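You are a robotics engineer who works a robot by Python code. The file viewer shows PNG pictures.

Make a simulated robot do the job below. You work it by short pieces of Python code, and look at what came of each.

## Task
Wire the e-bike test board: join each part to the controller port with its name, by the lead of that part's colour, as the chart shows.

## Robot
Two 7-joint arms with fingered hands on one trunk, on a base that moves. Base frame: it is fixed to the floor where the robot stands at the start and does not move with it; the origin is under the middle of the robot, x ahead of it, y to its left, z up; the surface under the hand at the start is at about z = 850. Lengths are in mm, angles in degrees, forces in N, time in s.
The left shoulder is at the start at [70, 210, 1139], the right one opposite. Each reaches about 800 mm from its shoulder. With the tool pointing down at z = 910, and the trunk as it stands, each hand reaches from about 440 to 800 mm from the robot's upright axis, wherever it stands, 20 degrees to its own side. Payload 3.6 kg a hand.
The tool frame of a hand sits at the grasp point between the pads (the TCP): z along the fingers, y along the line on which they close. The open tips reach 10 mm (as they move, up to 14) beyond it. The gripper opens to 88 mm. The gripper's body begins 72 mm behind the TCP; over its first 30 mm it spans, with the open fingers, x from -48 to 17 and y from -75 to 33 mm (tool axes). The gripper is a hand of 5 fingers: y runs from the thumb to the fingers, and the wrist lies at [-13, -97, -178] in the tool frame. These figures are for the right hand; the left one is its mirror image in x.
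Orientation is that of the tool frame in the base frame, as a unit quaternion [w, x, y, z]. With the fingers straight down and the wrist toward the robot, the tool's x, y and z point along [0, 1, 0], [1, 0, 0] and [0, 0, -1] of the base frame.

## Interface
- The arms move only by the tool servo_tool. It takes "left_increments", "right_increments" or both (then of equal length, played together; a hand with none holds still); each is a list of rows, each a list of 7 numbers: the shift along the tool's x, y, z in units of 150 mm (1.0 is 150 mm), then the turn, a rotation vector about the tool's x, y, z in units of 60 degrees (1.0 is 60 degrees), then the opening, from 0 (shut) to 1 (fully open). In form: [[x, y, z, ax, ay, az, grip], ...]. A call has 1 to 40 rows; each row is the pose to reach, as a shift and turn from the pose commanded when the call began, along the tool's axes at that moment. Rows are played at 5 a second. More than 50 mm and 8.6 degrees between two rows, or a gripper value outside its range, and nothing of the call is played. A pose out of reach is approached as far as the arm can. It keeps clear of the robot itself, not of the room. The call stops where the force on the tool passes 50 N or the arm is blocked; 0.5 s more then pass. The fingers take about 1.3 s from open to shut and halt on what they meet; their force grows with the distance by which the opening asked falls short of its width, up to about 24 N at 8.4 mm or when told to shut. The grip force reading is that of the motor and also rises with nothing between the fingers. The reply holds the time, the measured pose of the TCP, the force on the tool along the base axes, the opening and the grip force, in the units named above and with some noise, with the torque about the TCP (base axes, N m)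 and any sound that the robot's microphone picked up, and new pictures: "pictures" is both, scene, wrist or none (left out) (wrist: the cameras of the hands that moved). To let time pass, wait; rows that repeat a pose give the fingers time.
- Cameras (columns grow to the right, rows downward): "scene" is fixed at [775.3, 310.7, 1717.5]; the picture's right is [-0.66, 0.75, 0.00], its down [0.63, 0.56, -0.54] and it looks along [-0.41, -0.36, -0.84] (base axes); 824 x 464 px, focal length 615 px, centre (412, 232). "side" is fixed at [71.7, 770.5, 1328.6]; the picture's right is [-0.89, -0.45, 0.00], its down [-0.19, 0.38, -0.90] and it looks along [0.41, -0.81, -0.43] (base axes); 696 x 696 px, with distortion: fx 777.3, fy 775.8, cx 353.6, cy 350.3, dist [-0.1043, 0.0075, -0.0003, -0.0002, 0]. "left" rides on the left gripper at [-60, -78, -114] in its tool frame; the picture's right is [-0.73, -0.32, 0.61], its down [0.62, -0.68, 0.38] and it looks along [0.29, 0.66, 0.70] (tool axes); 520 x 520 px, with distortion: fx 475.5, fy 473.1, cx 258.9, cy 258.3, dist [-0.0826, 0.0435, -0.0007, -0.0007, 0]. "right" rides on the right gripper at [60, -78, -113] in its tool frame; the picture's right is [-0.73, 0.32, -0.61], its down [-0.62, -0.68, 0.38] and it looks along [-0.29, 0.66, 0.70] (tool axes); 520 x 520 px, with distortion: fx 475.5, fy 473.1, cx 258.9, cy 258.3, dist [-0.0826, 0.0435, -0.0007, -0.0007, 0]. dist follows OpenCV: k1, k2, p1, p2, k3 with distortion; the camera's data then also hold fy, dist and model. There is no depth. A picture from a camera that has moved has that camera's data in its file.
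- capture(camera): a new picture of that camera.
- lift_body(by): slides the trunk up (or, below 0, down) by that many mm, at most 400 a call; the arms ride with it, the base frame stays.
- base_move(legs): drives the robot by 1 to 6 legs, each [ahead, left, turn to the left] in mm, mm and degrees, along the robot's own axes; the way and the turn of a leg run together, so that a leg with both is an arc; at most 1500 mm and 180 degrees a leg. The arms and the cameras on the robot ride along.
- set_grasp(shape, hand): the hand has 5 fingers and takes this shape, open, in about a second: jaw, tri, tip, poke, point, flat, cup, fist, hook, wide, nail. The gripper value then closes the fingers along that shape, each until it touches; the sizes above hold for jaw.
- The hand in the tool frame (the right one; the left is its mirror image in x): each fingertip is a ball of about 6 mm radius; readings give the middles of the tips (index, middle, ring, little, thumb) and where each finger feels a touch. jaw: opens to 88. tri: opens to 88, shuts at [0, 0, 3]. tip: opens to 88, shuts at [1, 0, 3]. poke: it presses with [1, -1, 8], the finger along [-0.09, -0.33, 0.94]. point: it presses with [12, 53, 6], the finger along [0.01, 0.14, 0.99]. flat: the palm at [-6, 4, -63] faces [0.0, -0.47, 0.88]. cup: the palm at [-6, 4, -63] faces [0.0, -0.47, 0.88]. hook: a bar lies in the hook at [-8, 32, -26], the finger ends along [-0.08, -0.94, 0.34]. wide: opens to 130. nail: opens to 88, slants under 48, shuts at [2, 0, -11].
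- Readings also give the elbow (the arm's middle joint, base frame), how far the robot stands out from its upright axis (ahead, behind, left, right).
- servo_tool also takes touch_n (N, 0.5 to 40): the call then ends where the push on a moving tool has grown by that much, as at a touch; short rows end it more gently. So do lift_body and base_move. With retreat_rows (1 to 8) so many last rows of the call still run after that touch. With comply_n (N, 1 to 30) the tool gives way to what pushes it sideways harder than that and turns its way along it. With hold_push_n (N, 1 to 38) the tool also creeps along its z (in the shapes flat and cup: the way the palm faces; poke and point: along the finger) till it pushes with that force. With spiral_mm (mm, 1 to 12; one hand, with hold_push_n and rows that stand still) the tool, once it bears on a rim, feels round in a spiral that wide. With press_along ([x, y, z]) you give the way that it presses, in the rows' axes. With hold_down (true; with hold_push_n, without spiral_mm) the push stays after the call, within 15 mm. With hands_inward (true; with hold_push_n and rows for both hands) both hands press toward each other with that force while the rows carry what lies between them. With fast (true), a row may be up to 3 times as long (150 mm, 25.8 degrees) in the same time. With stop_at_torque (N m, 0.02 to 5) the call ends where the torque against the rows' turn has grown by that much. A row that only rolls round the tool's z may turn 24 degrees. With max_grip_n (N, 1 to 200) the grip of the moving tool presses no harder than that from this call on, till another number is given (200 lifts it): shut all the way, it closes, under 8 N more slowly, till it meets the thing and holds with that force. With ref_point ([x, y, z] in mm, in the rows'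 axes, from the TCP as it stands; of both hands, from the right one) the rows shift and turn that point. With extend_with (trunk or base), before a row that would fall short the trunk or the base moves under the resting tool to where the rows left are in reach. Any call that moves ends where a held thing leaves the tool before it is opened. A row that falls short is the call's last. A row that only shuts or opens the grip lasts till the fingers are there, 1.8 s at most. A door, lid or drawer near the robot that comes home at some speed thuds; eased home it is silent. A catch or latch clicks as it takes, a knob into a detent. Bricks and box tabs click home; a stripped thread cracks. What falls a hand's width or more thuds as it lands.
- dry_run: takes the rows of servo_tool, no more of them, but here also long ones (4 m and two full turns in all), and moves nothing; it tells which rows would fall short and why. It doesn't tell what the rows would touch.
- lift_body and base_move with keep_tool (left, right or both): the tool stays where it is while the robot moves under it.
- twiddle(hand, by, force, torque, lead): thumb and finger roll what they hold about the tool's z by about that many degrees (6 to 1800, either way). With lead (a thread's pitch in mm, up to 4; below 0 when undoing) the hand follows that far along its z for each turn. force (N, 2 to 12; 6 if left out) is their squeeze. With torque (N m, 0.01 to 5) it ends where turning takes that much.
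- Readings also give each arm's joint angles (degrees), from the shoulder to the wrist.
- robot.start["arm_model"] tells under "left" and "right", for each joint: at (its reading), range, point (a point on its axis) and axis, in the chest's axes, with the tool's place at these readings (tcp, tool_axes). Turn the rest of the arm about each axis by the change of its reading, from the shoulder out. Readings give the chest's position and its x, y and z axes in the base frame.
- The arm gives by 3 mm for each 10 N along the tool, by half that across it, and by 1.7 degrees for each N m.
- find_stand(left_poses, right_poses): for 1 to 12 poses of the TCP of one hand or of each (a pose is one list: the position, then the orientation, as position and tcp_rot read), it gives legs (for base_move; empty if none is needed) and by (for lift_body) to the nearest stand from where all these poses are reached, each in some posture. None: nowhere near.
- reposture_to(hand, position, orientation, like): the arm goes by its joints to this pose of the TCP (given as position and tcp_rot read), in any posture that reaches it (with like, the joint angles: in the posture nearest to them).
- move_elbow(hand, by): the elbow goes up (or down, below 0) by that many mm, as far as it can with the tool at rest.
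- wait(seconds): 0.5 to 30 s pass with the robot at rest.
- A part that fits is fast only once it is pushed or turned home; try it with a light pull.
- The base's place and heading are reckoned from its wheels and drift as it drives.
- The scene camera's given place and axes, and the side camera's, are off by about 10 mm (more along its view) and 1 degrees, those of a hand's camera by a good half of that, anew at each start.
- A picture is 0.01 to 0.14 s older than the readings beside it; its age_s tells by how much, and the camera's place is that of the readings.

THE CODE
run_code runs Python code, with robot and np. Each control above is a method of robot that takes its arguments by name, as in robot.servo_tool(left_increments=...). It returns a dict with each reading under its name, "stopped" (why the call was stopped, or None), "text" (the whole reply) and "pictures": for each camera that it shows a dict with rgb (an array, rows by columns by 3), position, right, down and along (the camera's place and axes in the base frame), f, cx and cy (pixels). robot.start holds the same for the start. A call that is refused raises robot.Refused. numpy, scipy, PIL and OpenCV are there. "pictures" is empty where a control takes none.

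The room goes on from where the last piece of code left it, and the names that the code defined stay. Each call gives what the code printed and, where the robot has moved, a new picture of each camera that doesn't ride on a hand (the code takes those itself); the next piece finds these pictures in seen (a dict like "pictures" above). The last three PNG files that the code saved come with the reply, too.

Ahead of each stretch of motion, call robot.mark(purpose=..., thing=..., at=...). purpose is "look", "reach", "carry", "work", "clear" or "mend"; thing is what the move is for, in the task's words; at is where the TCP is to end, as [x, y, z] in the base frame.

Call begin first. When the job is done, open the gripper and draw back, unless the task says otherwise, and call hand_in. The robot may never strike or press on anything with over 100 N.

Request:
begin()

```text
The code runs in /workdir/runs/start0.
time: 0.0
left_position: [391.1, 242.4, 1072.9]
left_tcp_rot: [0.001, 0.706, 0.708, -0.001]
left_force: [1.3, 0.4, -0.3]
left_moment: [0.01, -0.02, 0.02]
left_gripper_width: 87.5
left_grasp_force: 0.1
left_shape: jaw
left_fingertips: [[-4.9, 49.6, 2.0], [8.3, 49.5, 3.4], [23.5, 49.5, 0.6], [36.7, 47.9, -16.2], [0.1, -49.9, 0.7]]
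left_joint angles: [-0.3, 121.4, 18.4, 141.6, 88.2, -56.6, 67.4]
left_elbow: [99.2, 467.7, 1308.8]
right_position: [490.4, -107.7, 1072.4]
right_tcp_rot: [-0.001, 0.707, 0.707, 0.0]
right_force: [-0.3, 0.6, 0.4]
right_moment: [0.02, 0.01, -0.01]
right_gripper_width: 87.6
right_grasp_force: 0.1
right_shape: jaw
right_fingertips: [[4.6, 48.2, 2.4], [-9.6, 50.0, 2.4], [-22.9, 50.1, 0.0], [-36.1, 48.1, -16.3], [0.1, -50.1, 0.6]]
right_joint angles: [133.1, 38.4, -117.6, 119.5, 82.1, -66.9, 81.6]
right_elbow: [266.5, -380.6, 1304.8]
trunk travel left (down, up): [-675.0, 265.0]
robot x, y, heading: [-2.1, 2.5, 0.0]
stands out: [555.0, 267.0, 544.0, 452.0]
chest position: [2.3, 0.8, 1138.5]
chest axes: [[1.0, 0.0, -0.002], [0.0, 1.0, -0.0005], [0.002, 0.0005, 1.0]]
at 0 s; pictures: scene, side
```

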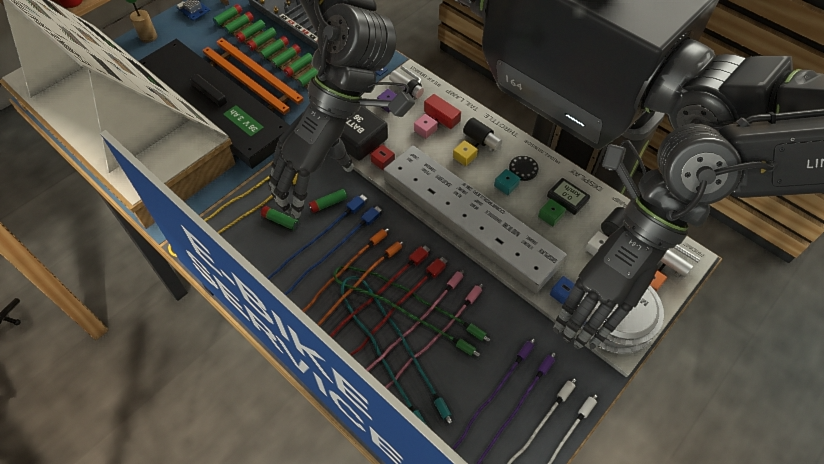

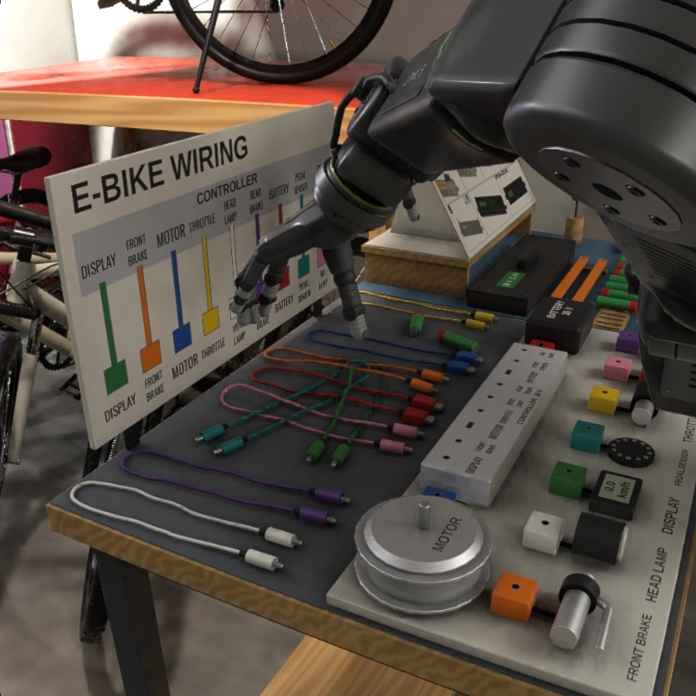

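```python
from PIL import Image
import cv2, json
print(robot.start.keys())
print(robot.start['arm_model'])
P={}
for c in ['scene','side','left','right']:
    r=robot.capture(camera=c)
    print(r['text'])
    P[c]=r['pictures'][c]
    print({k:v for k,v in P[c].items() if k!='rgb'})
def save(img,name,s=1,crop=None):
    if crop: img=img[crop[1]:crop[3],crop[0]:crop[2]]
    im=Image.fromarray(img)
    if s!=1: im=im.resize((int(im.width*s),int(im.height*s)),Image.LANCZOS)
    im.save(name)
save(P['left']['rgb'],'l.png',2)
save(P['right']['rgb'],'r.png',2)
save(P['scene']['rgb'],'s.png',2)
```

```text
dict_keys(['stopped', 'text', 'time', 'left_position', 'left_tcp_rot', 'left_force', 'left_moment', 'left_gripper_width', 'left_grasp_force', 'left_shape', 'left_fingertips', 'left_joint angles', 'left_elbow', 'right_position', 'right_tcp_rot', 'right_force', 'right_moment', 'right_gripper_width', 'right_grasp_force', 'right_shape', 'right_fingertips', 'right_joint angles', 'right_elbow', 'trunk travel left (down, up)', 'robot x, y, heading', 'stands out', 'chest position', 'chest axes', 'pictures', 'arm_model'])
{'left': {'at': [-0.28, 121.44, 18.37, 141.6, 88.18, -56.65, 67.4], 'range': [[-66.0, 170.0], [-23.0, 147.0], [-147.0, 147.0], [2.0, 144.0], [-164.0, 164.0], [-81.0, 81.0], [-172.0, 172.0]], 'point': [[67.7, 141.8, 0.4], [67.7, 209.7, 0.4], [67.8, 288.2, 48.4], [95.8, 466.6, 168.3], [172.4, 406.4, 161.1], [289.0, 253.8, 112.8], [322.2, 253.9, 69.0]], 'axis': [[0.0, -1.0, -0.0005], [1.0, 0.0, -0.0029], [-0.0015, -0.8529, -0.5221], [0.3128, 0.4955, -0.8103], [-0.5889, 0.7705, 0.2439], [-0.7349, -0.385, -0.5583], [-0.6047, -0.0006, 0.7965]], 'slides': [False, False, False, False, False, False, False], 'tcp': [386.5, 241.4, -64.7], 'tool_axes': [[-0.0009, 1.0, 0.0001],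 [1.0, 0.0009, 0.0036], [0.0036, 0.0001, -1.0]]}, 'right': {'at': [133.08, 38.38, -117.65, 119.46, 82.06, -66.93, 81.56], 'range': [[-66.0, 170.0], [-23.0, 147.0], [-147.0, 147.0], [2.0, 144.0], [-164.0, 164.0], [-81.0, 81.0], [-172.0, 172.0]], 'point': [[67.7, -142.9, 0.2], [67.7, -210.9, 0.2], [120.3, -268.0, 49.5], [263.9, -381.2, 165.8], [320.8, -302.2, 158.5], [389.1, -122.0, 112.9], [422.3, -122.0, 69.1]], 'axis': [[0.0, -1.0, -0.0005], [0.6845, 0.0004, -0.729], [0.5715, -0.6212, 0.5362], [-0.3963, 0.3633, 0.8432], [0.3447, 0.9101, -0.2301], [0.7881, -0.1473, 0.5976], [0.6043, 0.0002, -0.7968]], 'slides': [False, False, False, False, False, False, False], 'tcp': [486.5, -109.3, -64.6], 'tool_axes': [[0.0003, 1.0, 0.0005], [1.0, -0.0003, 0.0031], [0.0031, 0.0005, -1.0]]}}
taken
{'position': array([ 775.3,  310.7, 1717.5]), 'right': array([-0.6637,  0.748 ,  0.    ]), 'down': array([ 0.6278,  0.557 , -0.5437]), 'along': array([-0.4067, -0.3609, -0.8393]), 'f': 614.7, 'cx': 412.0, 'cy': 232.0, 'age_s': 0.035}
taken
{'position': array([  71.7,  770.5, 1328.6]), 'right': array([-0.8938, -0.4485,  0.    ]), 'down': array([-0.1925,  0.3837, -0.9031]), 'along': array([ 0.405 , -0.8072, -0.4293]), 'f': 777.3, 'cx': 353.6, 'cy': 350.3, 'fy': 775.8, 'dist': array([-0.1043,  0.0075, -0.0003, -0.0002,  0.    ]), 'model': 'radial', 'age_s': 0.046}
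taken
{'position': array([ 314.8,  183.5, 1186.9]), 'right': array([-0.3219, -0.727 , -0.6065]), 'down': array([-0.6829,  0.622 , -0.3831]), 'along': array([ 0.6557,  0.2909, -0.6967]), 'f': 475.5, 'cx': 258.9, 'cy': 258.3, 'fy': 473.1, 'dist': array([-0.0826,  0.0435, -0.0007, -0.0007,  0.    ]), 'model': 'radial', 'age_s': 0.049}
taken
{'position': array([ 412.7,  -47.5, 1185.3]), 'right': array([ 0.3234, -0.727 ,  0.6056]), 'down': array([-0.6819, -0.6229, -0.3834]), 'along': array([ 0.656 , -0.289 , -0.6972]), 'f': 475.5, 'cx': 258.9, 'cy': 258.3, 'fy': 473.1, 'dist': array([-0.0826,  0.0435, -0.0007, -0.0007,  0.    ]), 'model': 'radial', 'age_s': 0.055}
at 0 s; pictures: l.png, r.png, s.png
```

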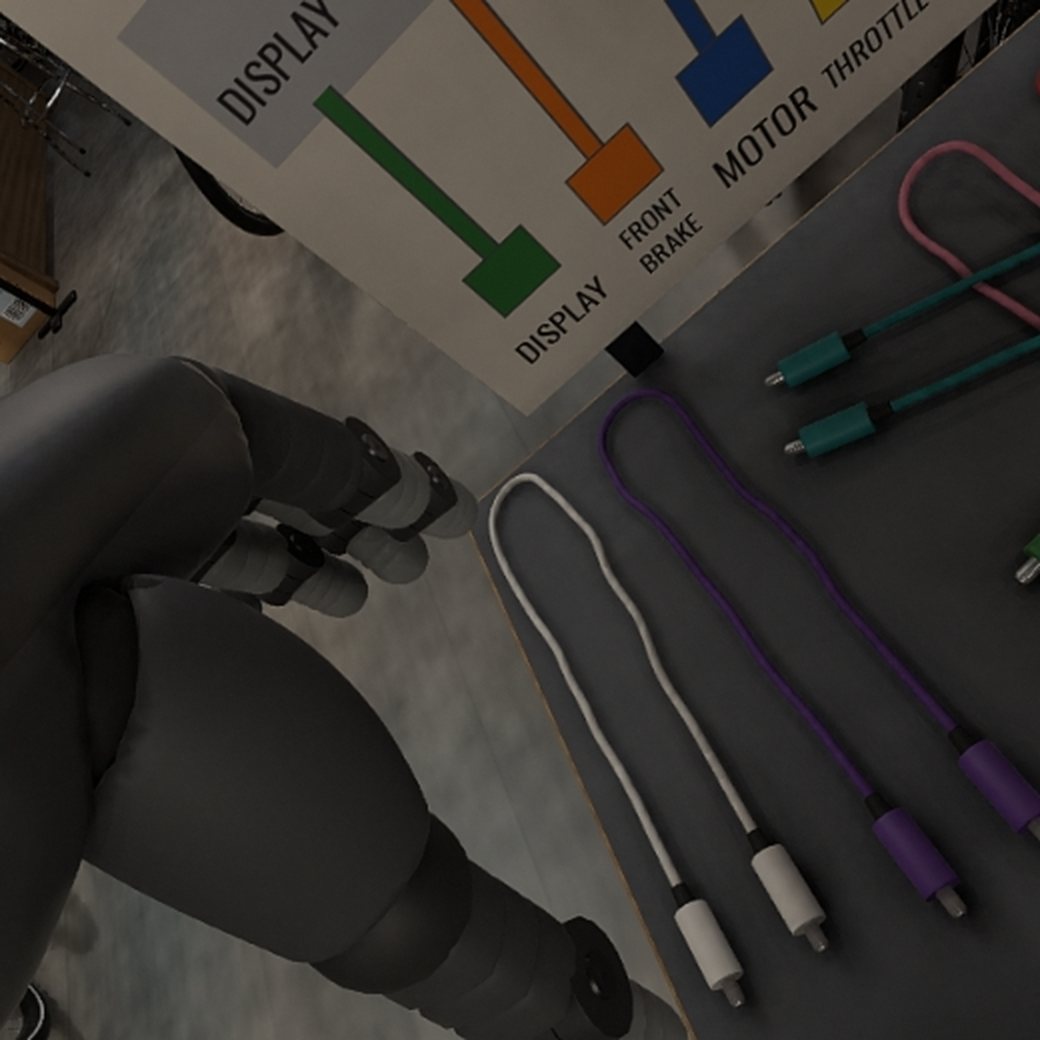

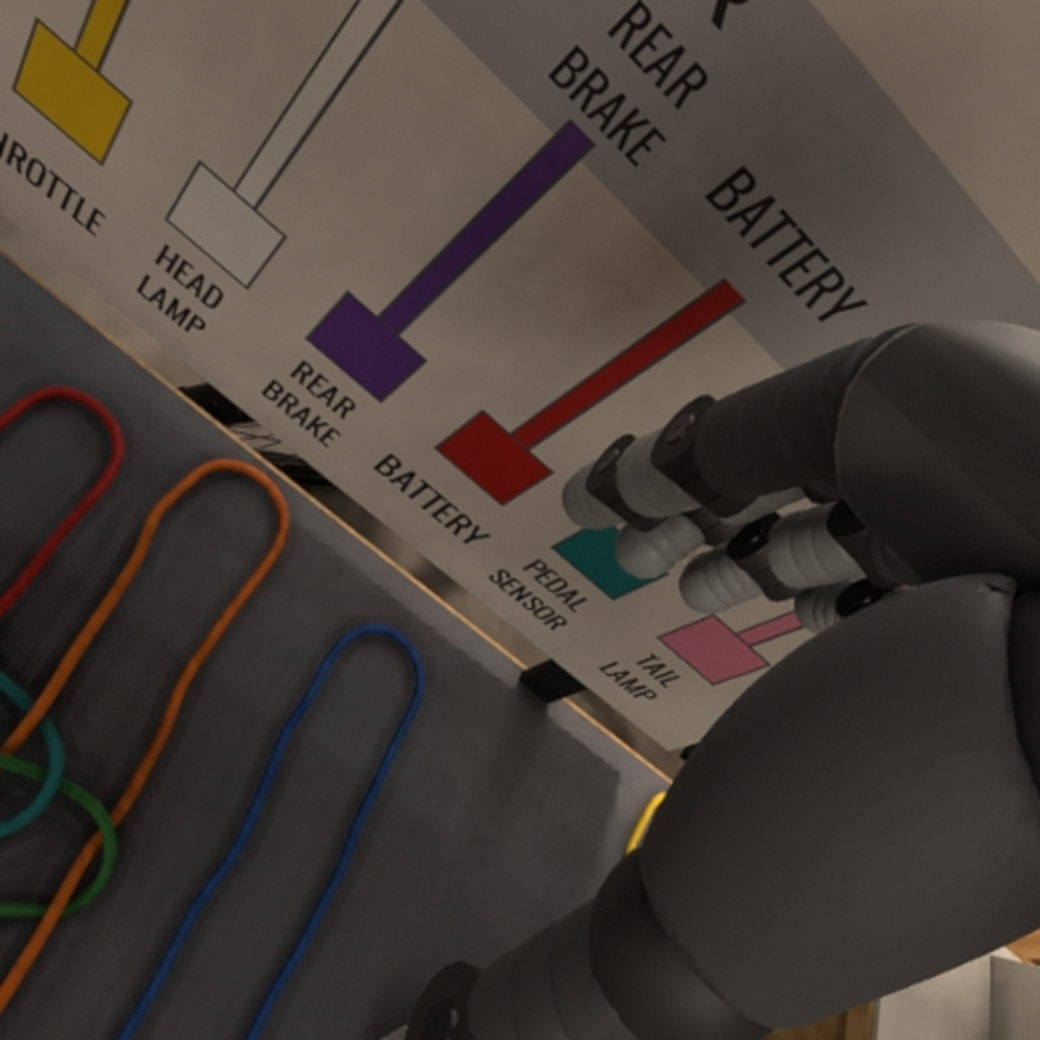

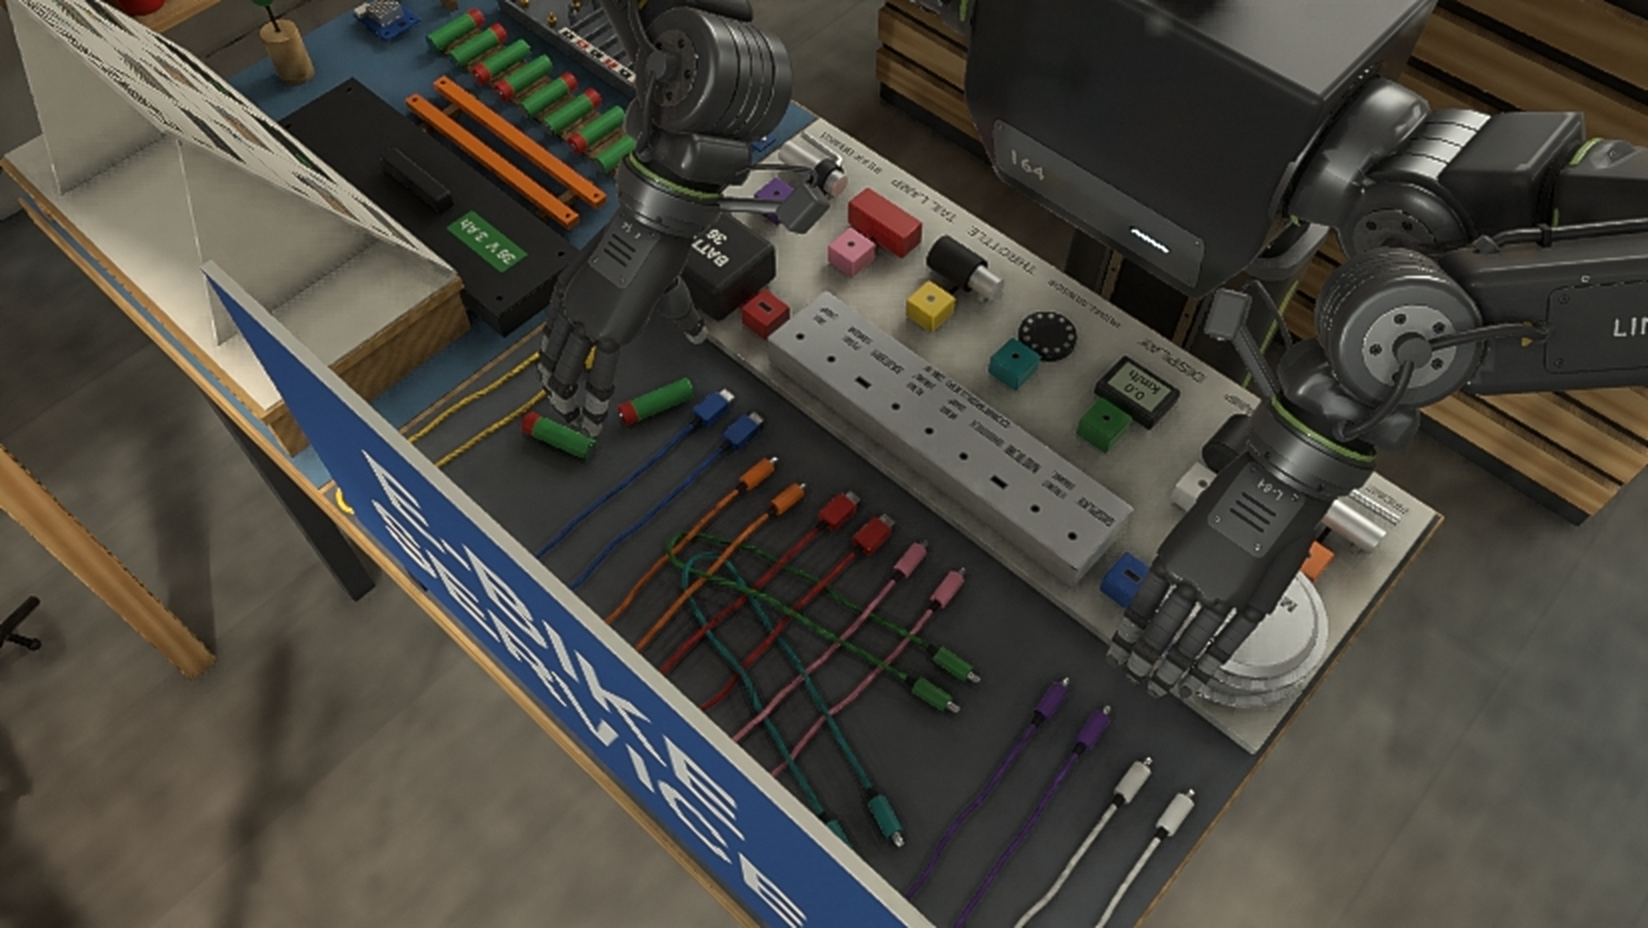

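```python
def avg(cam,n=8):
    ps=[robot.capture(camera=cam)['pictures'][cam] for i in range(n)]
    p=dict(ps[-1]); p['rgb']=np.mean([q['rgb'].astype(float) for q in ps],0).round().astype(np.uint8)
    return p
P0={c:avg(c) for c in ['scene','side','left','right']}
save(P0['scene']['rgb'],'s.png',4,(340,60,720,380))
save(P0['side']['rgb'],'sd.png',4,(340,290,696,696))
save(P0['side']['rgb'],'sd2.png',4,(50,300,450,620))
```

```text
at 0 s; pictures: s.png, sd.png, sd2.png
```

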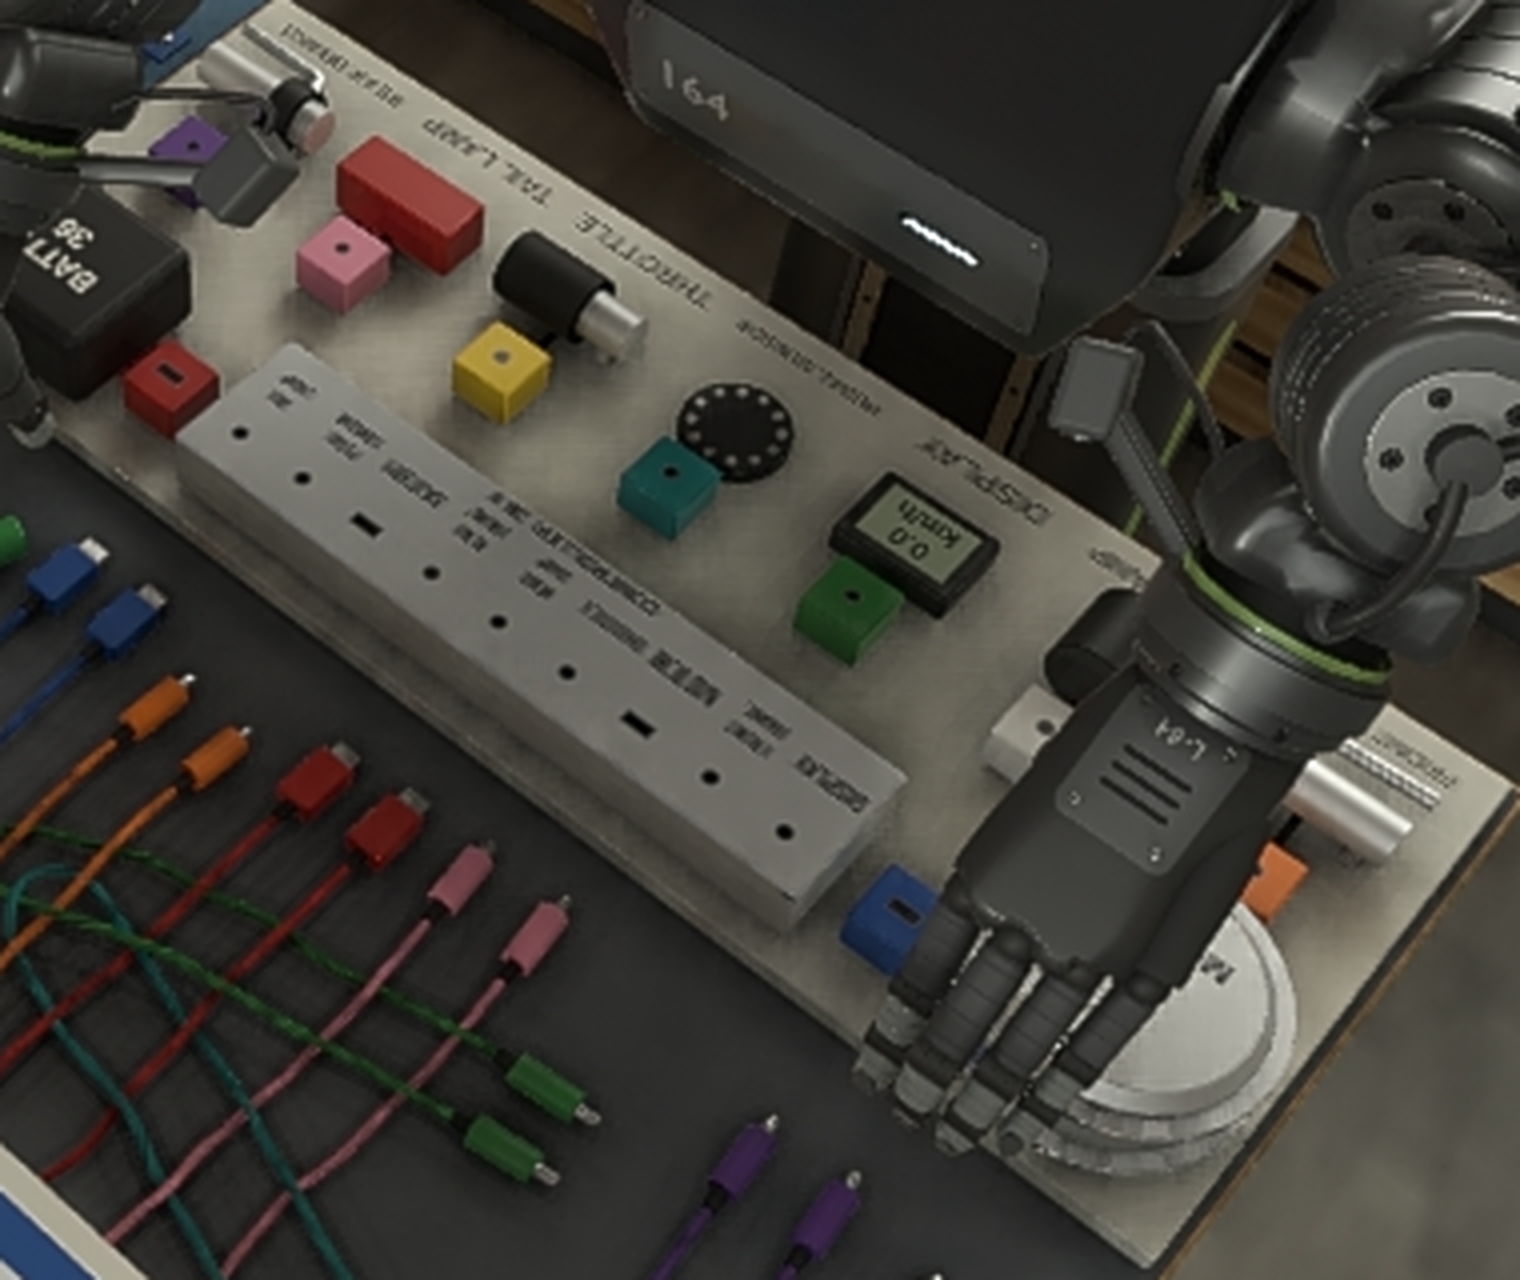

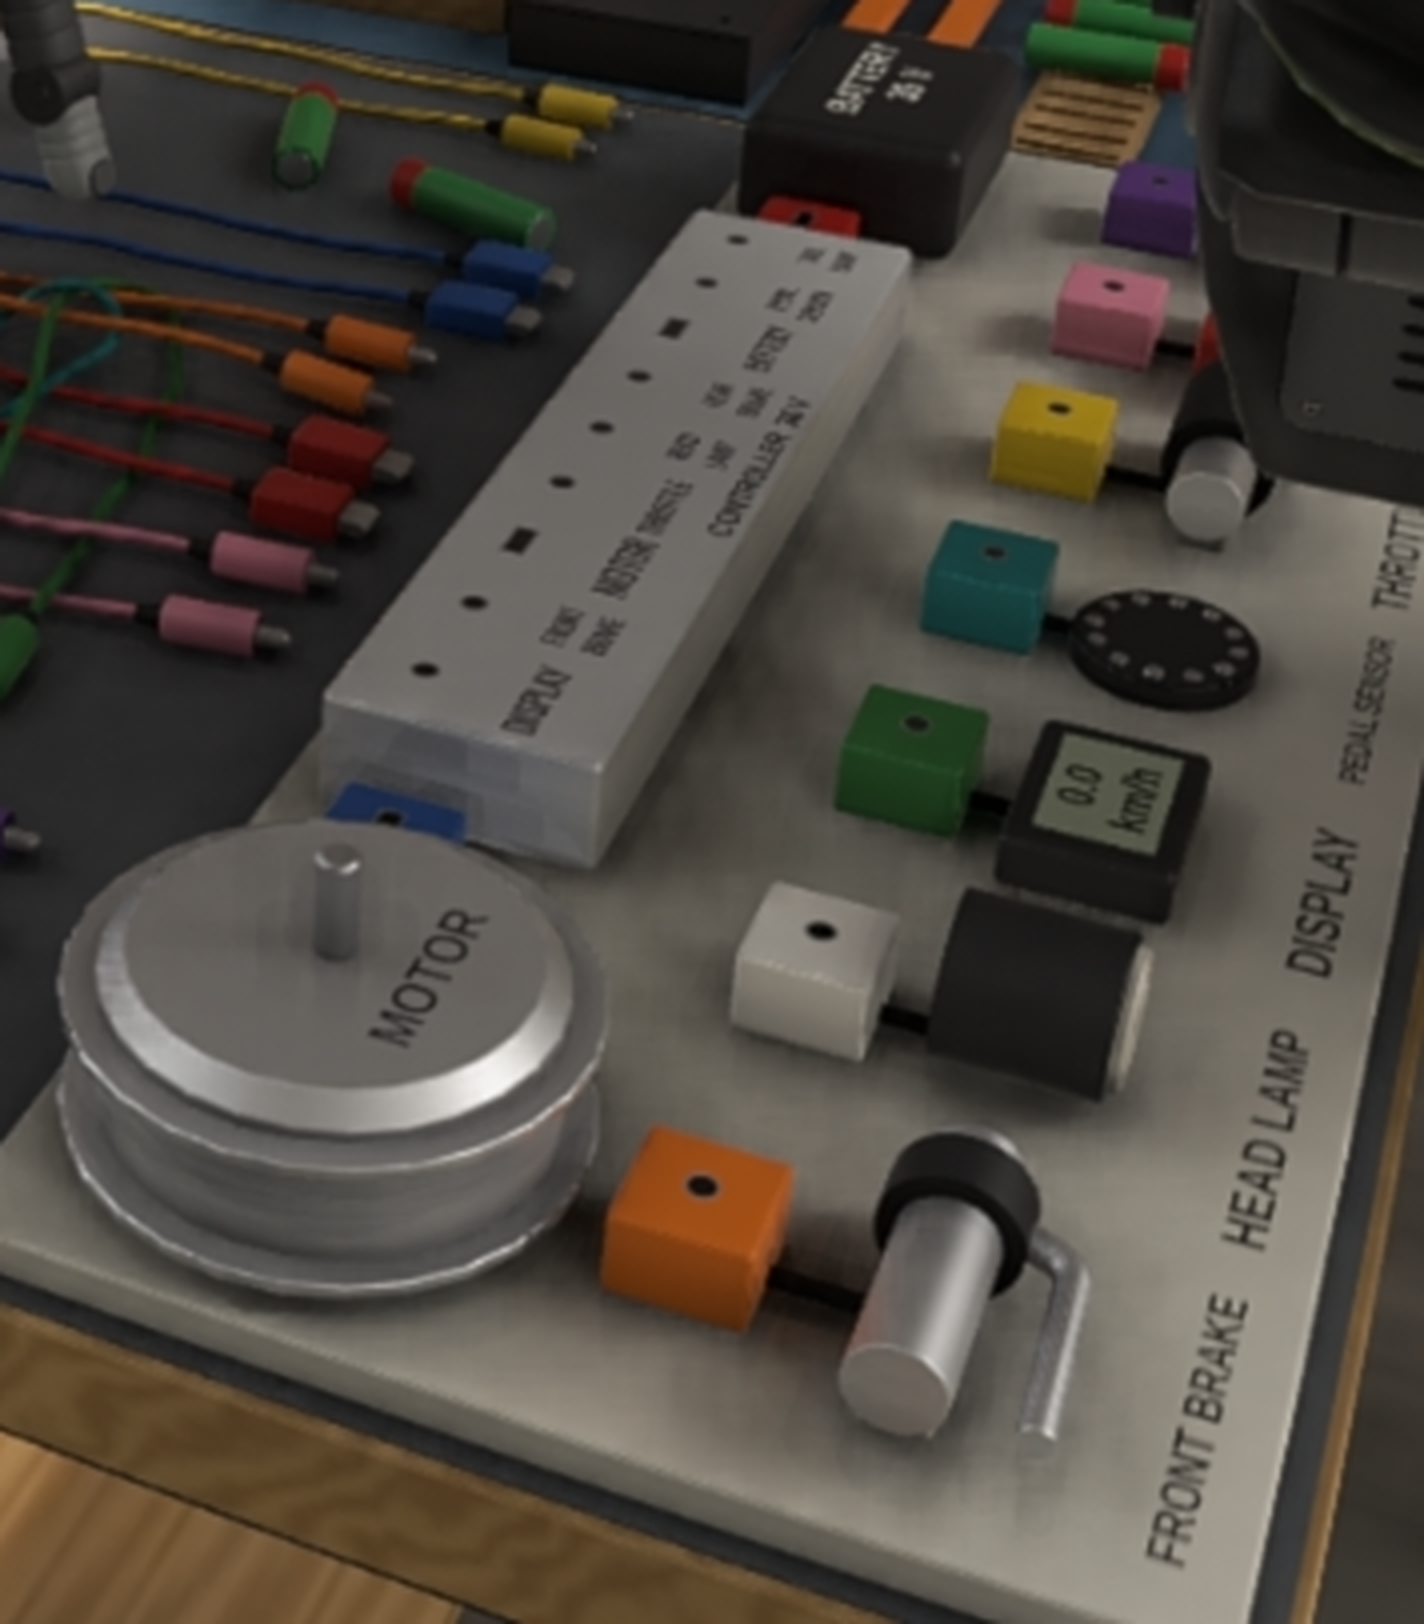

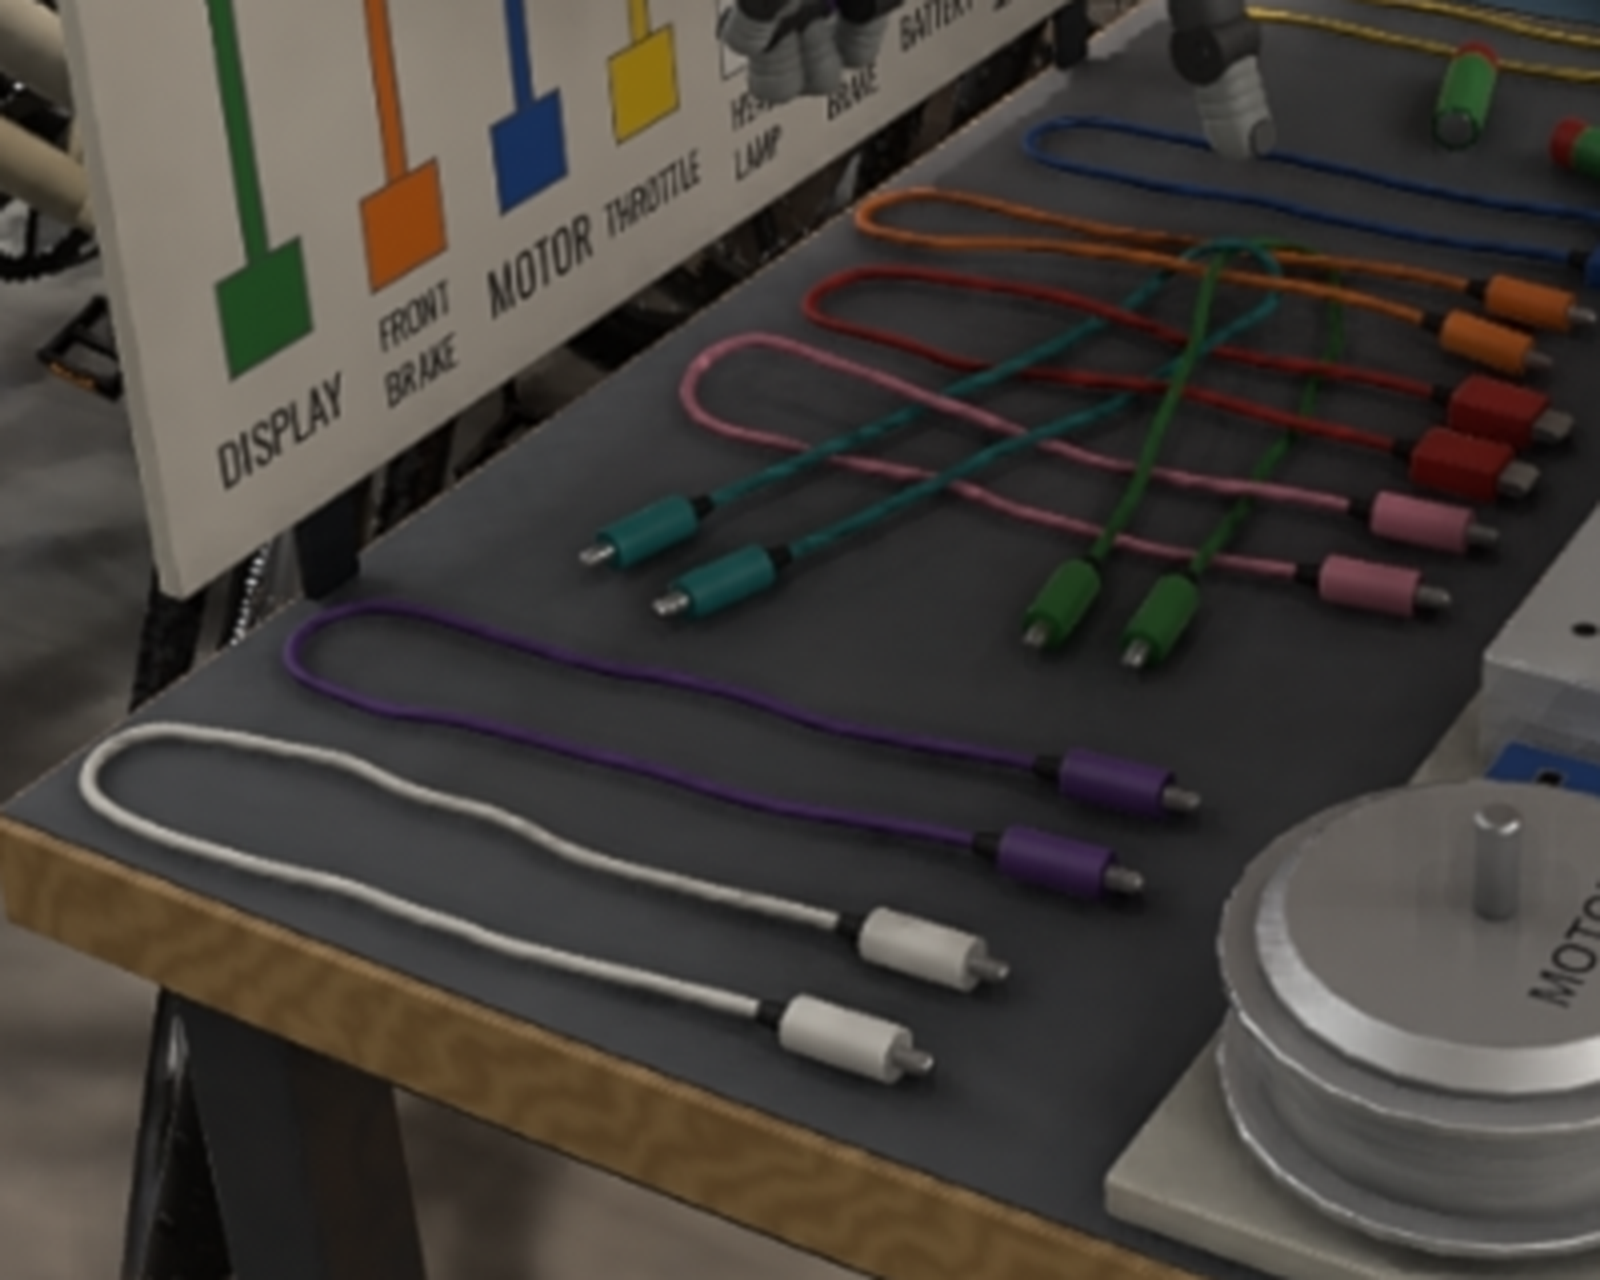

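```python
from scipy.spatial.transform import Rotation as Rot
from scipy.optimize import least_squares
np.set_printoptions(precision=2,suppress=True,linewidth=160)
def camR(p):
    M=np.array([p['right'],p['down'],p['along']],float)
    u,s,vt=np.linalg.svd(M); return u@vt
def K(p): return np.array([[p['f'],0,p['cx']],[0,p.get('fy',p['f']),p['cy']],[0,0,1.]])
def D(p): return np.array(p.get('dist',np.zeros(5)),float)
def ray(p,uv):
    n=cv2.undistortPoints(np.array([[uv]],float),K(p),D(p))[0,0]
    d=camR(p).T@np.array([n[0],n[1],1.]); return np.array(p['position'],float),d/np.linalg.norm(d)
def proj(p,X):
    X=np.atleast_2d(np.array(X,float)); Xc=(X-p['position'])@camR(p).T
    uv,_=cv2.projectPoints(Xc,np.zeros(3),np.zeros(3),K(p),D(p)); uv=uv[:,0]
    return uv[0] if len(uv)==1 else uv
def onz(p,uv,z):
    o,d=ray(p,uv); return o+d*(z-o[2])/d[2]
def tri(obs):
    A=np.zeros((3,3));b=np.zeros(3)
    rs=[ray(p,uv) for p,uv in obs]
    for o,d in rs:
        M=np.eye(3)-np.outer(d,d);A+=M;b+=M@o
    X=np.linalg.solve(A,b)
    return X,[round(float(np.linalg.norm(np.cross(X-o,d))),1) for o,d in rs]
sc=lambda x,y:(340+x/4,60+y/4)
sd=lambda x,y:(340+x/4,290+y/4)
sd2=lambda x,y:(50+x/4,300+y/4)
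pts={
'c_pink':(sc(240,432),sd(737,240)),'c_teal':(sc(302,478),sd(707,283)),'c_red':(sc(366,524),sd(674,328)),
'c_purple':(sc(431,573),sd(639,376)),'c_white':(sc(498,622),sd(601,428)),'c_yellow':(sc(567,672),sd(562,482)),
'c_blue':(sc(638,724),sd(519,541)),'c_orange':(sc(710,777),sd(474,603)),'c_green':(sc(785,832),sd(425,669)),
'p_purple':(sc(193,146),sd(1160,181)),'p_pink':(sc(342,248),sd(1113,286)),'p_yellow':(sc(502,357),sd(1059,408)),
'p_teal':(sc(671,472),sd(994,552)),'p_green':(sc(852,596),sd(916,723)),'p_white':(sc(1045,727),sd(821,931)),
'p_red':(sc(171,373),sd(805,218)),'p_blue':(sc(904,909),sd(390,820)),
'ctl1':(sc(907,777),sd(603,767)),'ctl2':(sc(793,900),sd(327,693)),'ctl3':(sc(293,343),sd(910,250)),'ctl4':(sc(177,437),sd(697,210)),
'board':(sc(1148,1252),sd2(1110,1183)),
'blue1':(sc(62,578),sd(508,268)),'blue2':(sc(125,622),sd(470,310)),'or1':(sc(155,707),sd(370,343)),'or2':(sc(215,757),sd(327,383)),
'red1':(sc(315,785),sd(337,451)),'red2':(sc(385,832),sd(300,503)),'pink1':(sc(461,880),sd(260,561)),'pink2':(sc(534,938),sd(209,627)),
'gr1':(sc(547,1087),sd2(1161,617)),'gr2':(sc(504,1150),sd2(1062,602)),'pu1':(sc(742,1163),sd2(1115,783)),'pu2':(sc(824,1221),sd2(1056,862)),
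}
for k,(a,b) in pts.items():
    X,e=tri([(P0['scene'],a),(P0['side'],b)]); print(k,X,e)
```

```text
c_pink [ 285.79 -150.87  889.41] [3.7, 3.7]
c_teal [ 286.14 -114.87  889.06] [4.2, 4.2]
c_red [286.55 -78.63 889.25] [4.4, 4.4]
c_purple [287.24 -42.48 889.04] [4.9, 4.9]
c_white [287.79  -6.34 888.83] [5.0, 5.0]
c_yellow [288.13  29.72 888.96] [5.4, 5.4]
c_blue [288.64  65.99 888.82] [5.6, 5.6]
c_orange [289.14 101.78 888.7 ] [6.0, 6.0]
c_green [289.73 138.01 888.92] [6.4, 6.4]
p_purple [ 167.42 -288.4   879.9 ] [2.8, 2.8]
p_pink [ 168.8  -193.58  879.5 ] [3.4, 3.4]
p_yellow [169.97 -98.01 879.46] [4.3, 4.3]
p_teal [171.26  -3.25 879.19] [5.0, 5.0]
p_green [172.71  91.85 879.12] [5.9, 5.9]
p_white [173.87 186.33 878.75] [6.6, 6.6]
p_red [ 274.82 -202.43  878.24] [3.7, 3.7]
p_blue [279.91 189.12 877.78] [7.5, 7.5]
ctl1 [236.21 159.09 888.05] [7.0, 7.0]
ctl2 [309.89 156.42 886.18] [7.4, 7.4]
ctl3 [ 232.47 -167.33  889.7 ] [4.3, 4.3]
ctl4 [ 304.99 -170.18  888.21] [3.9, 3.9]
board [324.24 331.49 849.94] [7.1, 7.1]
blue1 [ 372.61 -177.7   848.27] [4.4, 4.4]
blue2 [ 372.53 -139.97  849.27] [3.5, 3.5]
or1 [ 394.74 -101.45  848.84] [4.2, 4.2]
or2 [396.27 -65.87 850.  ] [4.6, 4.6]
red1 [377.64 -27.13 848.33] [5.2, 5.2]
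red2 [375.47   8.77 848.69] [5.4, 5.4]
pink1 [372.54  46.21 849.38] [5.3, 5.3]
pink2 [372.5   83.64 847.68] [5.6, 5.6]
gr1 [418.49 126.08 848.28] [6.9, 6.9]
gr2 [448.61 129.28 846.38] [7.0, 7.0]
pu1 [393.73 199.64 847.42] [7.0, 7.0]
pu2 [391.68 235.35 847.04] [7.4, 7.4]
at 0 s; pictures: none, as the robot has not moved
```

```python
AM=robot.start['arm_model']
def fk(hand,q,full=False):
    m=AM[hand]; R=np.eye(3); t=np.zeros(3); P=[];A=[]
    for i in range(7):
        a=np.array(m['axis'][i]); a=a/np.linalg.norm(a); p=np.array(m['point'][i])
        P.append(R@p+t);A.append(R@a)
        Ri=Rot.from_rotvec(a*np.radians(q[i]-m['at'][i])).as_matrix()
        t=t+R@(p-Ri@p); R=R@Ri
    T=R@np.array(m['tcp'])+t; Rt=R@np.array(m['tool_axes']).T
    return (T,Rt,np.array(P),np.array(A)) if full else (T,Rt)
for h in AM:
    T,Rt,Pj,Aj=fk(h,AM[h]['at'],True); print(h,T); print((Pj-T)@Rt); print(Aj@Rt)
    print(fk(h,[0,0,0,0,0,0,0],True))
s=P0['scene']
for n,uv,z in [('slat L bottom',(440,48),0),('slat R bottom',(790,260),0),('slat L top',(440,35),100),('tableNL',(722,259),843),('tableFL',(570/1,464),843),('chartTopR',(104,132),1130),('board NL',(719,257),852),('board NR',(410,60),852),('cell1',(279,217),851),('cell2',(328,201),851)]:
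    print(n,onz(s,uv,z))
save(P0['scene']['rgb'],'s.png',3,(400,0,824,300))
save(P0['scene']['rgb'],'s2.png',4,(130,60,440,300))
save(P0['side']['rgb'],'sd.png',2)
```

```text
left [386.5 241.4 -64.7]
[[ -99.31 -318.66  -66.26]
 [ -31.41 -318.59  -66.25]
 [  47.1  -318.25 -114.24]
 [ 225.48 -289.66 -234.02]
 [ 165.22 -213.14 -226.55]
 [  12.51  -96.85 -177.85]
 [  12.57  -63.81 -133.93]]
[[-1.   -0.    0.  ]
 [-0.    1.    0.01]
 [-0.85 -0.    0.52]
 [ 0.5   0.31  0.81]
 [ 0.77 -0.59 -0.25]
 [-0.38 -0.74  0.56]
 [ 0.   -0.6  -0.8 ]]
(array([  39.54,  197.53, -798.07]), array([[ 0. ,  0.8, -0.6],
       [ 1. ,  0. ,  0. ],
       [ 0. , -0.6, -0.8]]), array([[  67.7 ,  141.8 ,    0.4 ],
       [  67.7 ,  209.7 ,    0.4 ],
       [  67.84,  209.71,  -91.61],
       [  97.41,  209.83, -306.35],
       [  68.47,  209.92, -399.66],
       [  68.85,  210.01, -597.68],
       [  68.89,  210.02, -652.64]]), array([[ 0., -1., -0.],
       [ 1., -0.,  0.],
       [-0., -0.,  1.],
       [ 0., -1., -0.],
       [-0., -0.,  1.],
       [ 0., -1., -0.],
       [-0., -0.,  1.]]))
right [ 486.5 -109.3  -64.6]
[[ -33.69 -418.59  -66.12]
 [-101.69 -418.57  -66.15]
 [-158.75 -365.8  -115.31]
 [-271.85 -221.8  -231.23]
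 [-192.84 -164.95 -223.71]
 [ -12.64  -96.85 -177.81]
 [ -12.65  -63.78 -133.91]]
[[-1.    0.    0.  ]
 [ 0.    0.68  0.73]
 [-0.62  0.57 -0.53]
 [ 0.36 -0.39 -0.84]
 [ 0.91  0.34  0.23]
 [-0.15  0.79 -0.6 ]
 [-0.    0.6   0.8 ]]
(array([  39.45, -197.92, -798.12]), array([[ 0. ,  0.8, -0.6],
       [ 1. ,  0. ,  0. ],
       [ 0. , -0.6, -0.8]]), array([[  67.7 , -142.9 ,    0.2 ],
       [  67.72, -210.9 ,    0.14],
       [  67.87, -210.82,  -91.82],
       [  97.37, -210.77, -306.51],
       [  68.43, -210.73, -399.75],
       [  68.74, -210.67, -597.78],
       [  68.83, -210.64, -652.75]]), array([[ 0., -1., -0.],
       [-1.,  0., -0.],
       [ 0.,  0., -1.],
       [-0., -1., -0.],
       [ 0.,  0., -1.],
       [-0., -1., -0.],
       [ 0.,  0., -1.]]))
slat L bottom [-810.98 -942.23    0.  ]
slat R bottom [-787.49  558.12    0.  ]
slat L top [-776.74 -918.34  100.  ]
tableNL [ 52.11 352.06 843.  ]
tableFL [490.35 345.55 843.  ]
chartTopR [ 637.37 -335.85 1130.  ]
board NL [ 59.28 346.23 852.  ]
board NR [  44.51 -343.22  852.  ]
cell1 [ 483.24 -251.9   851.  ]
cell2 [ 404.25 -213.54  851.  ]
at 0 s; pictures: s.png, s2.png, sd.png
```

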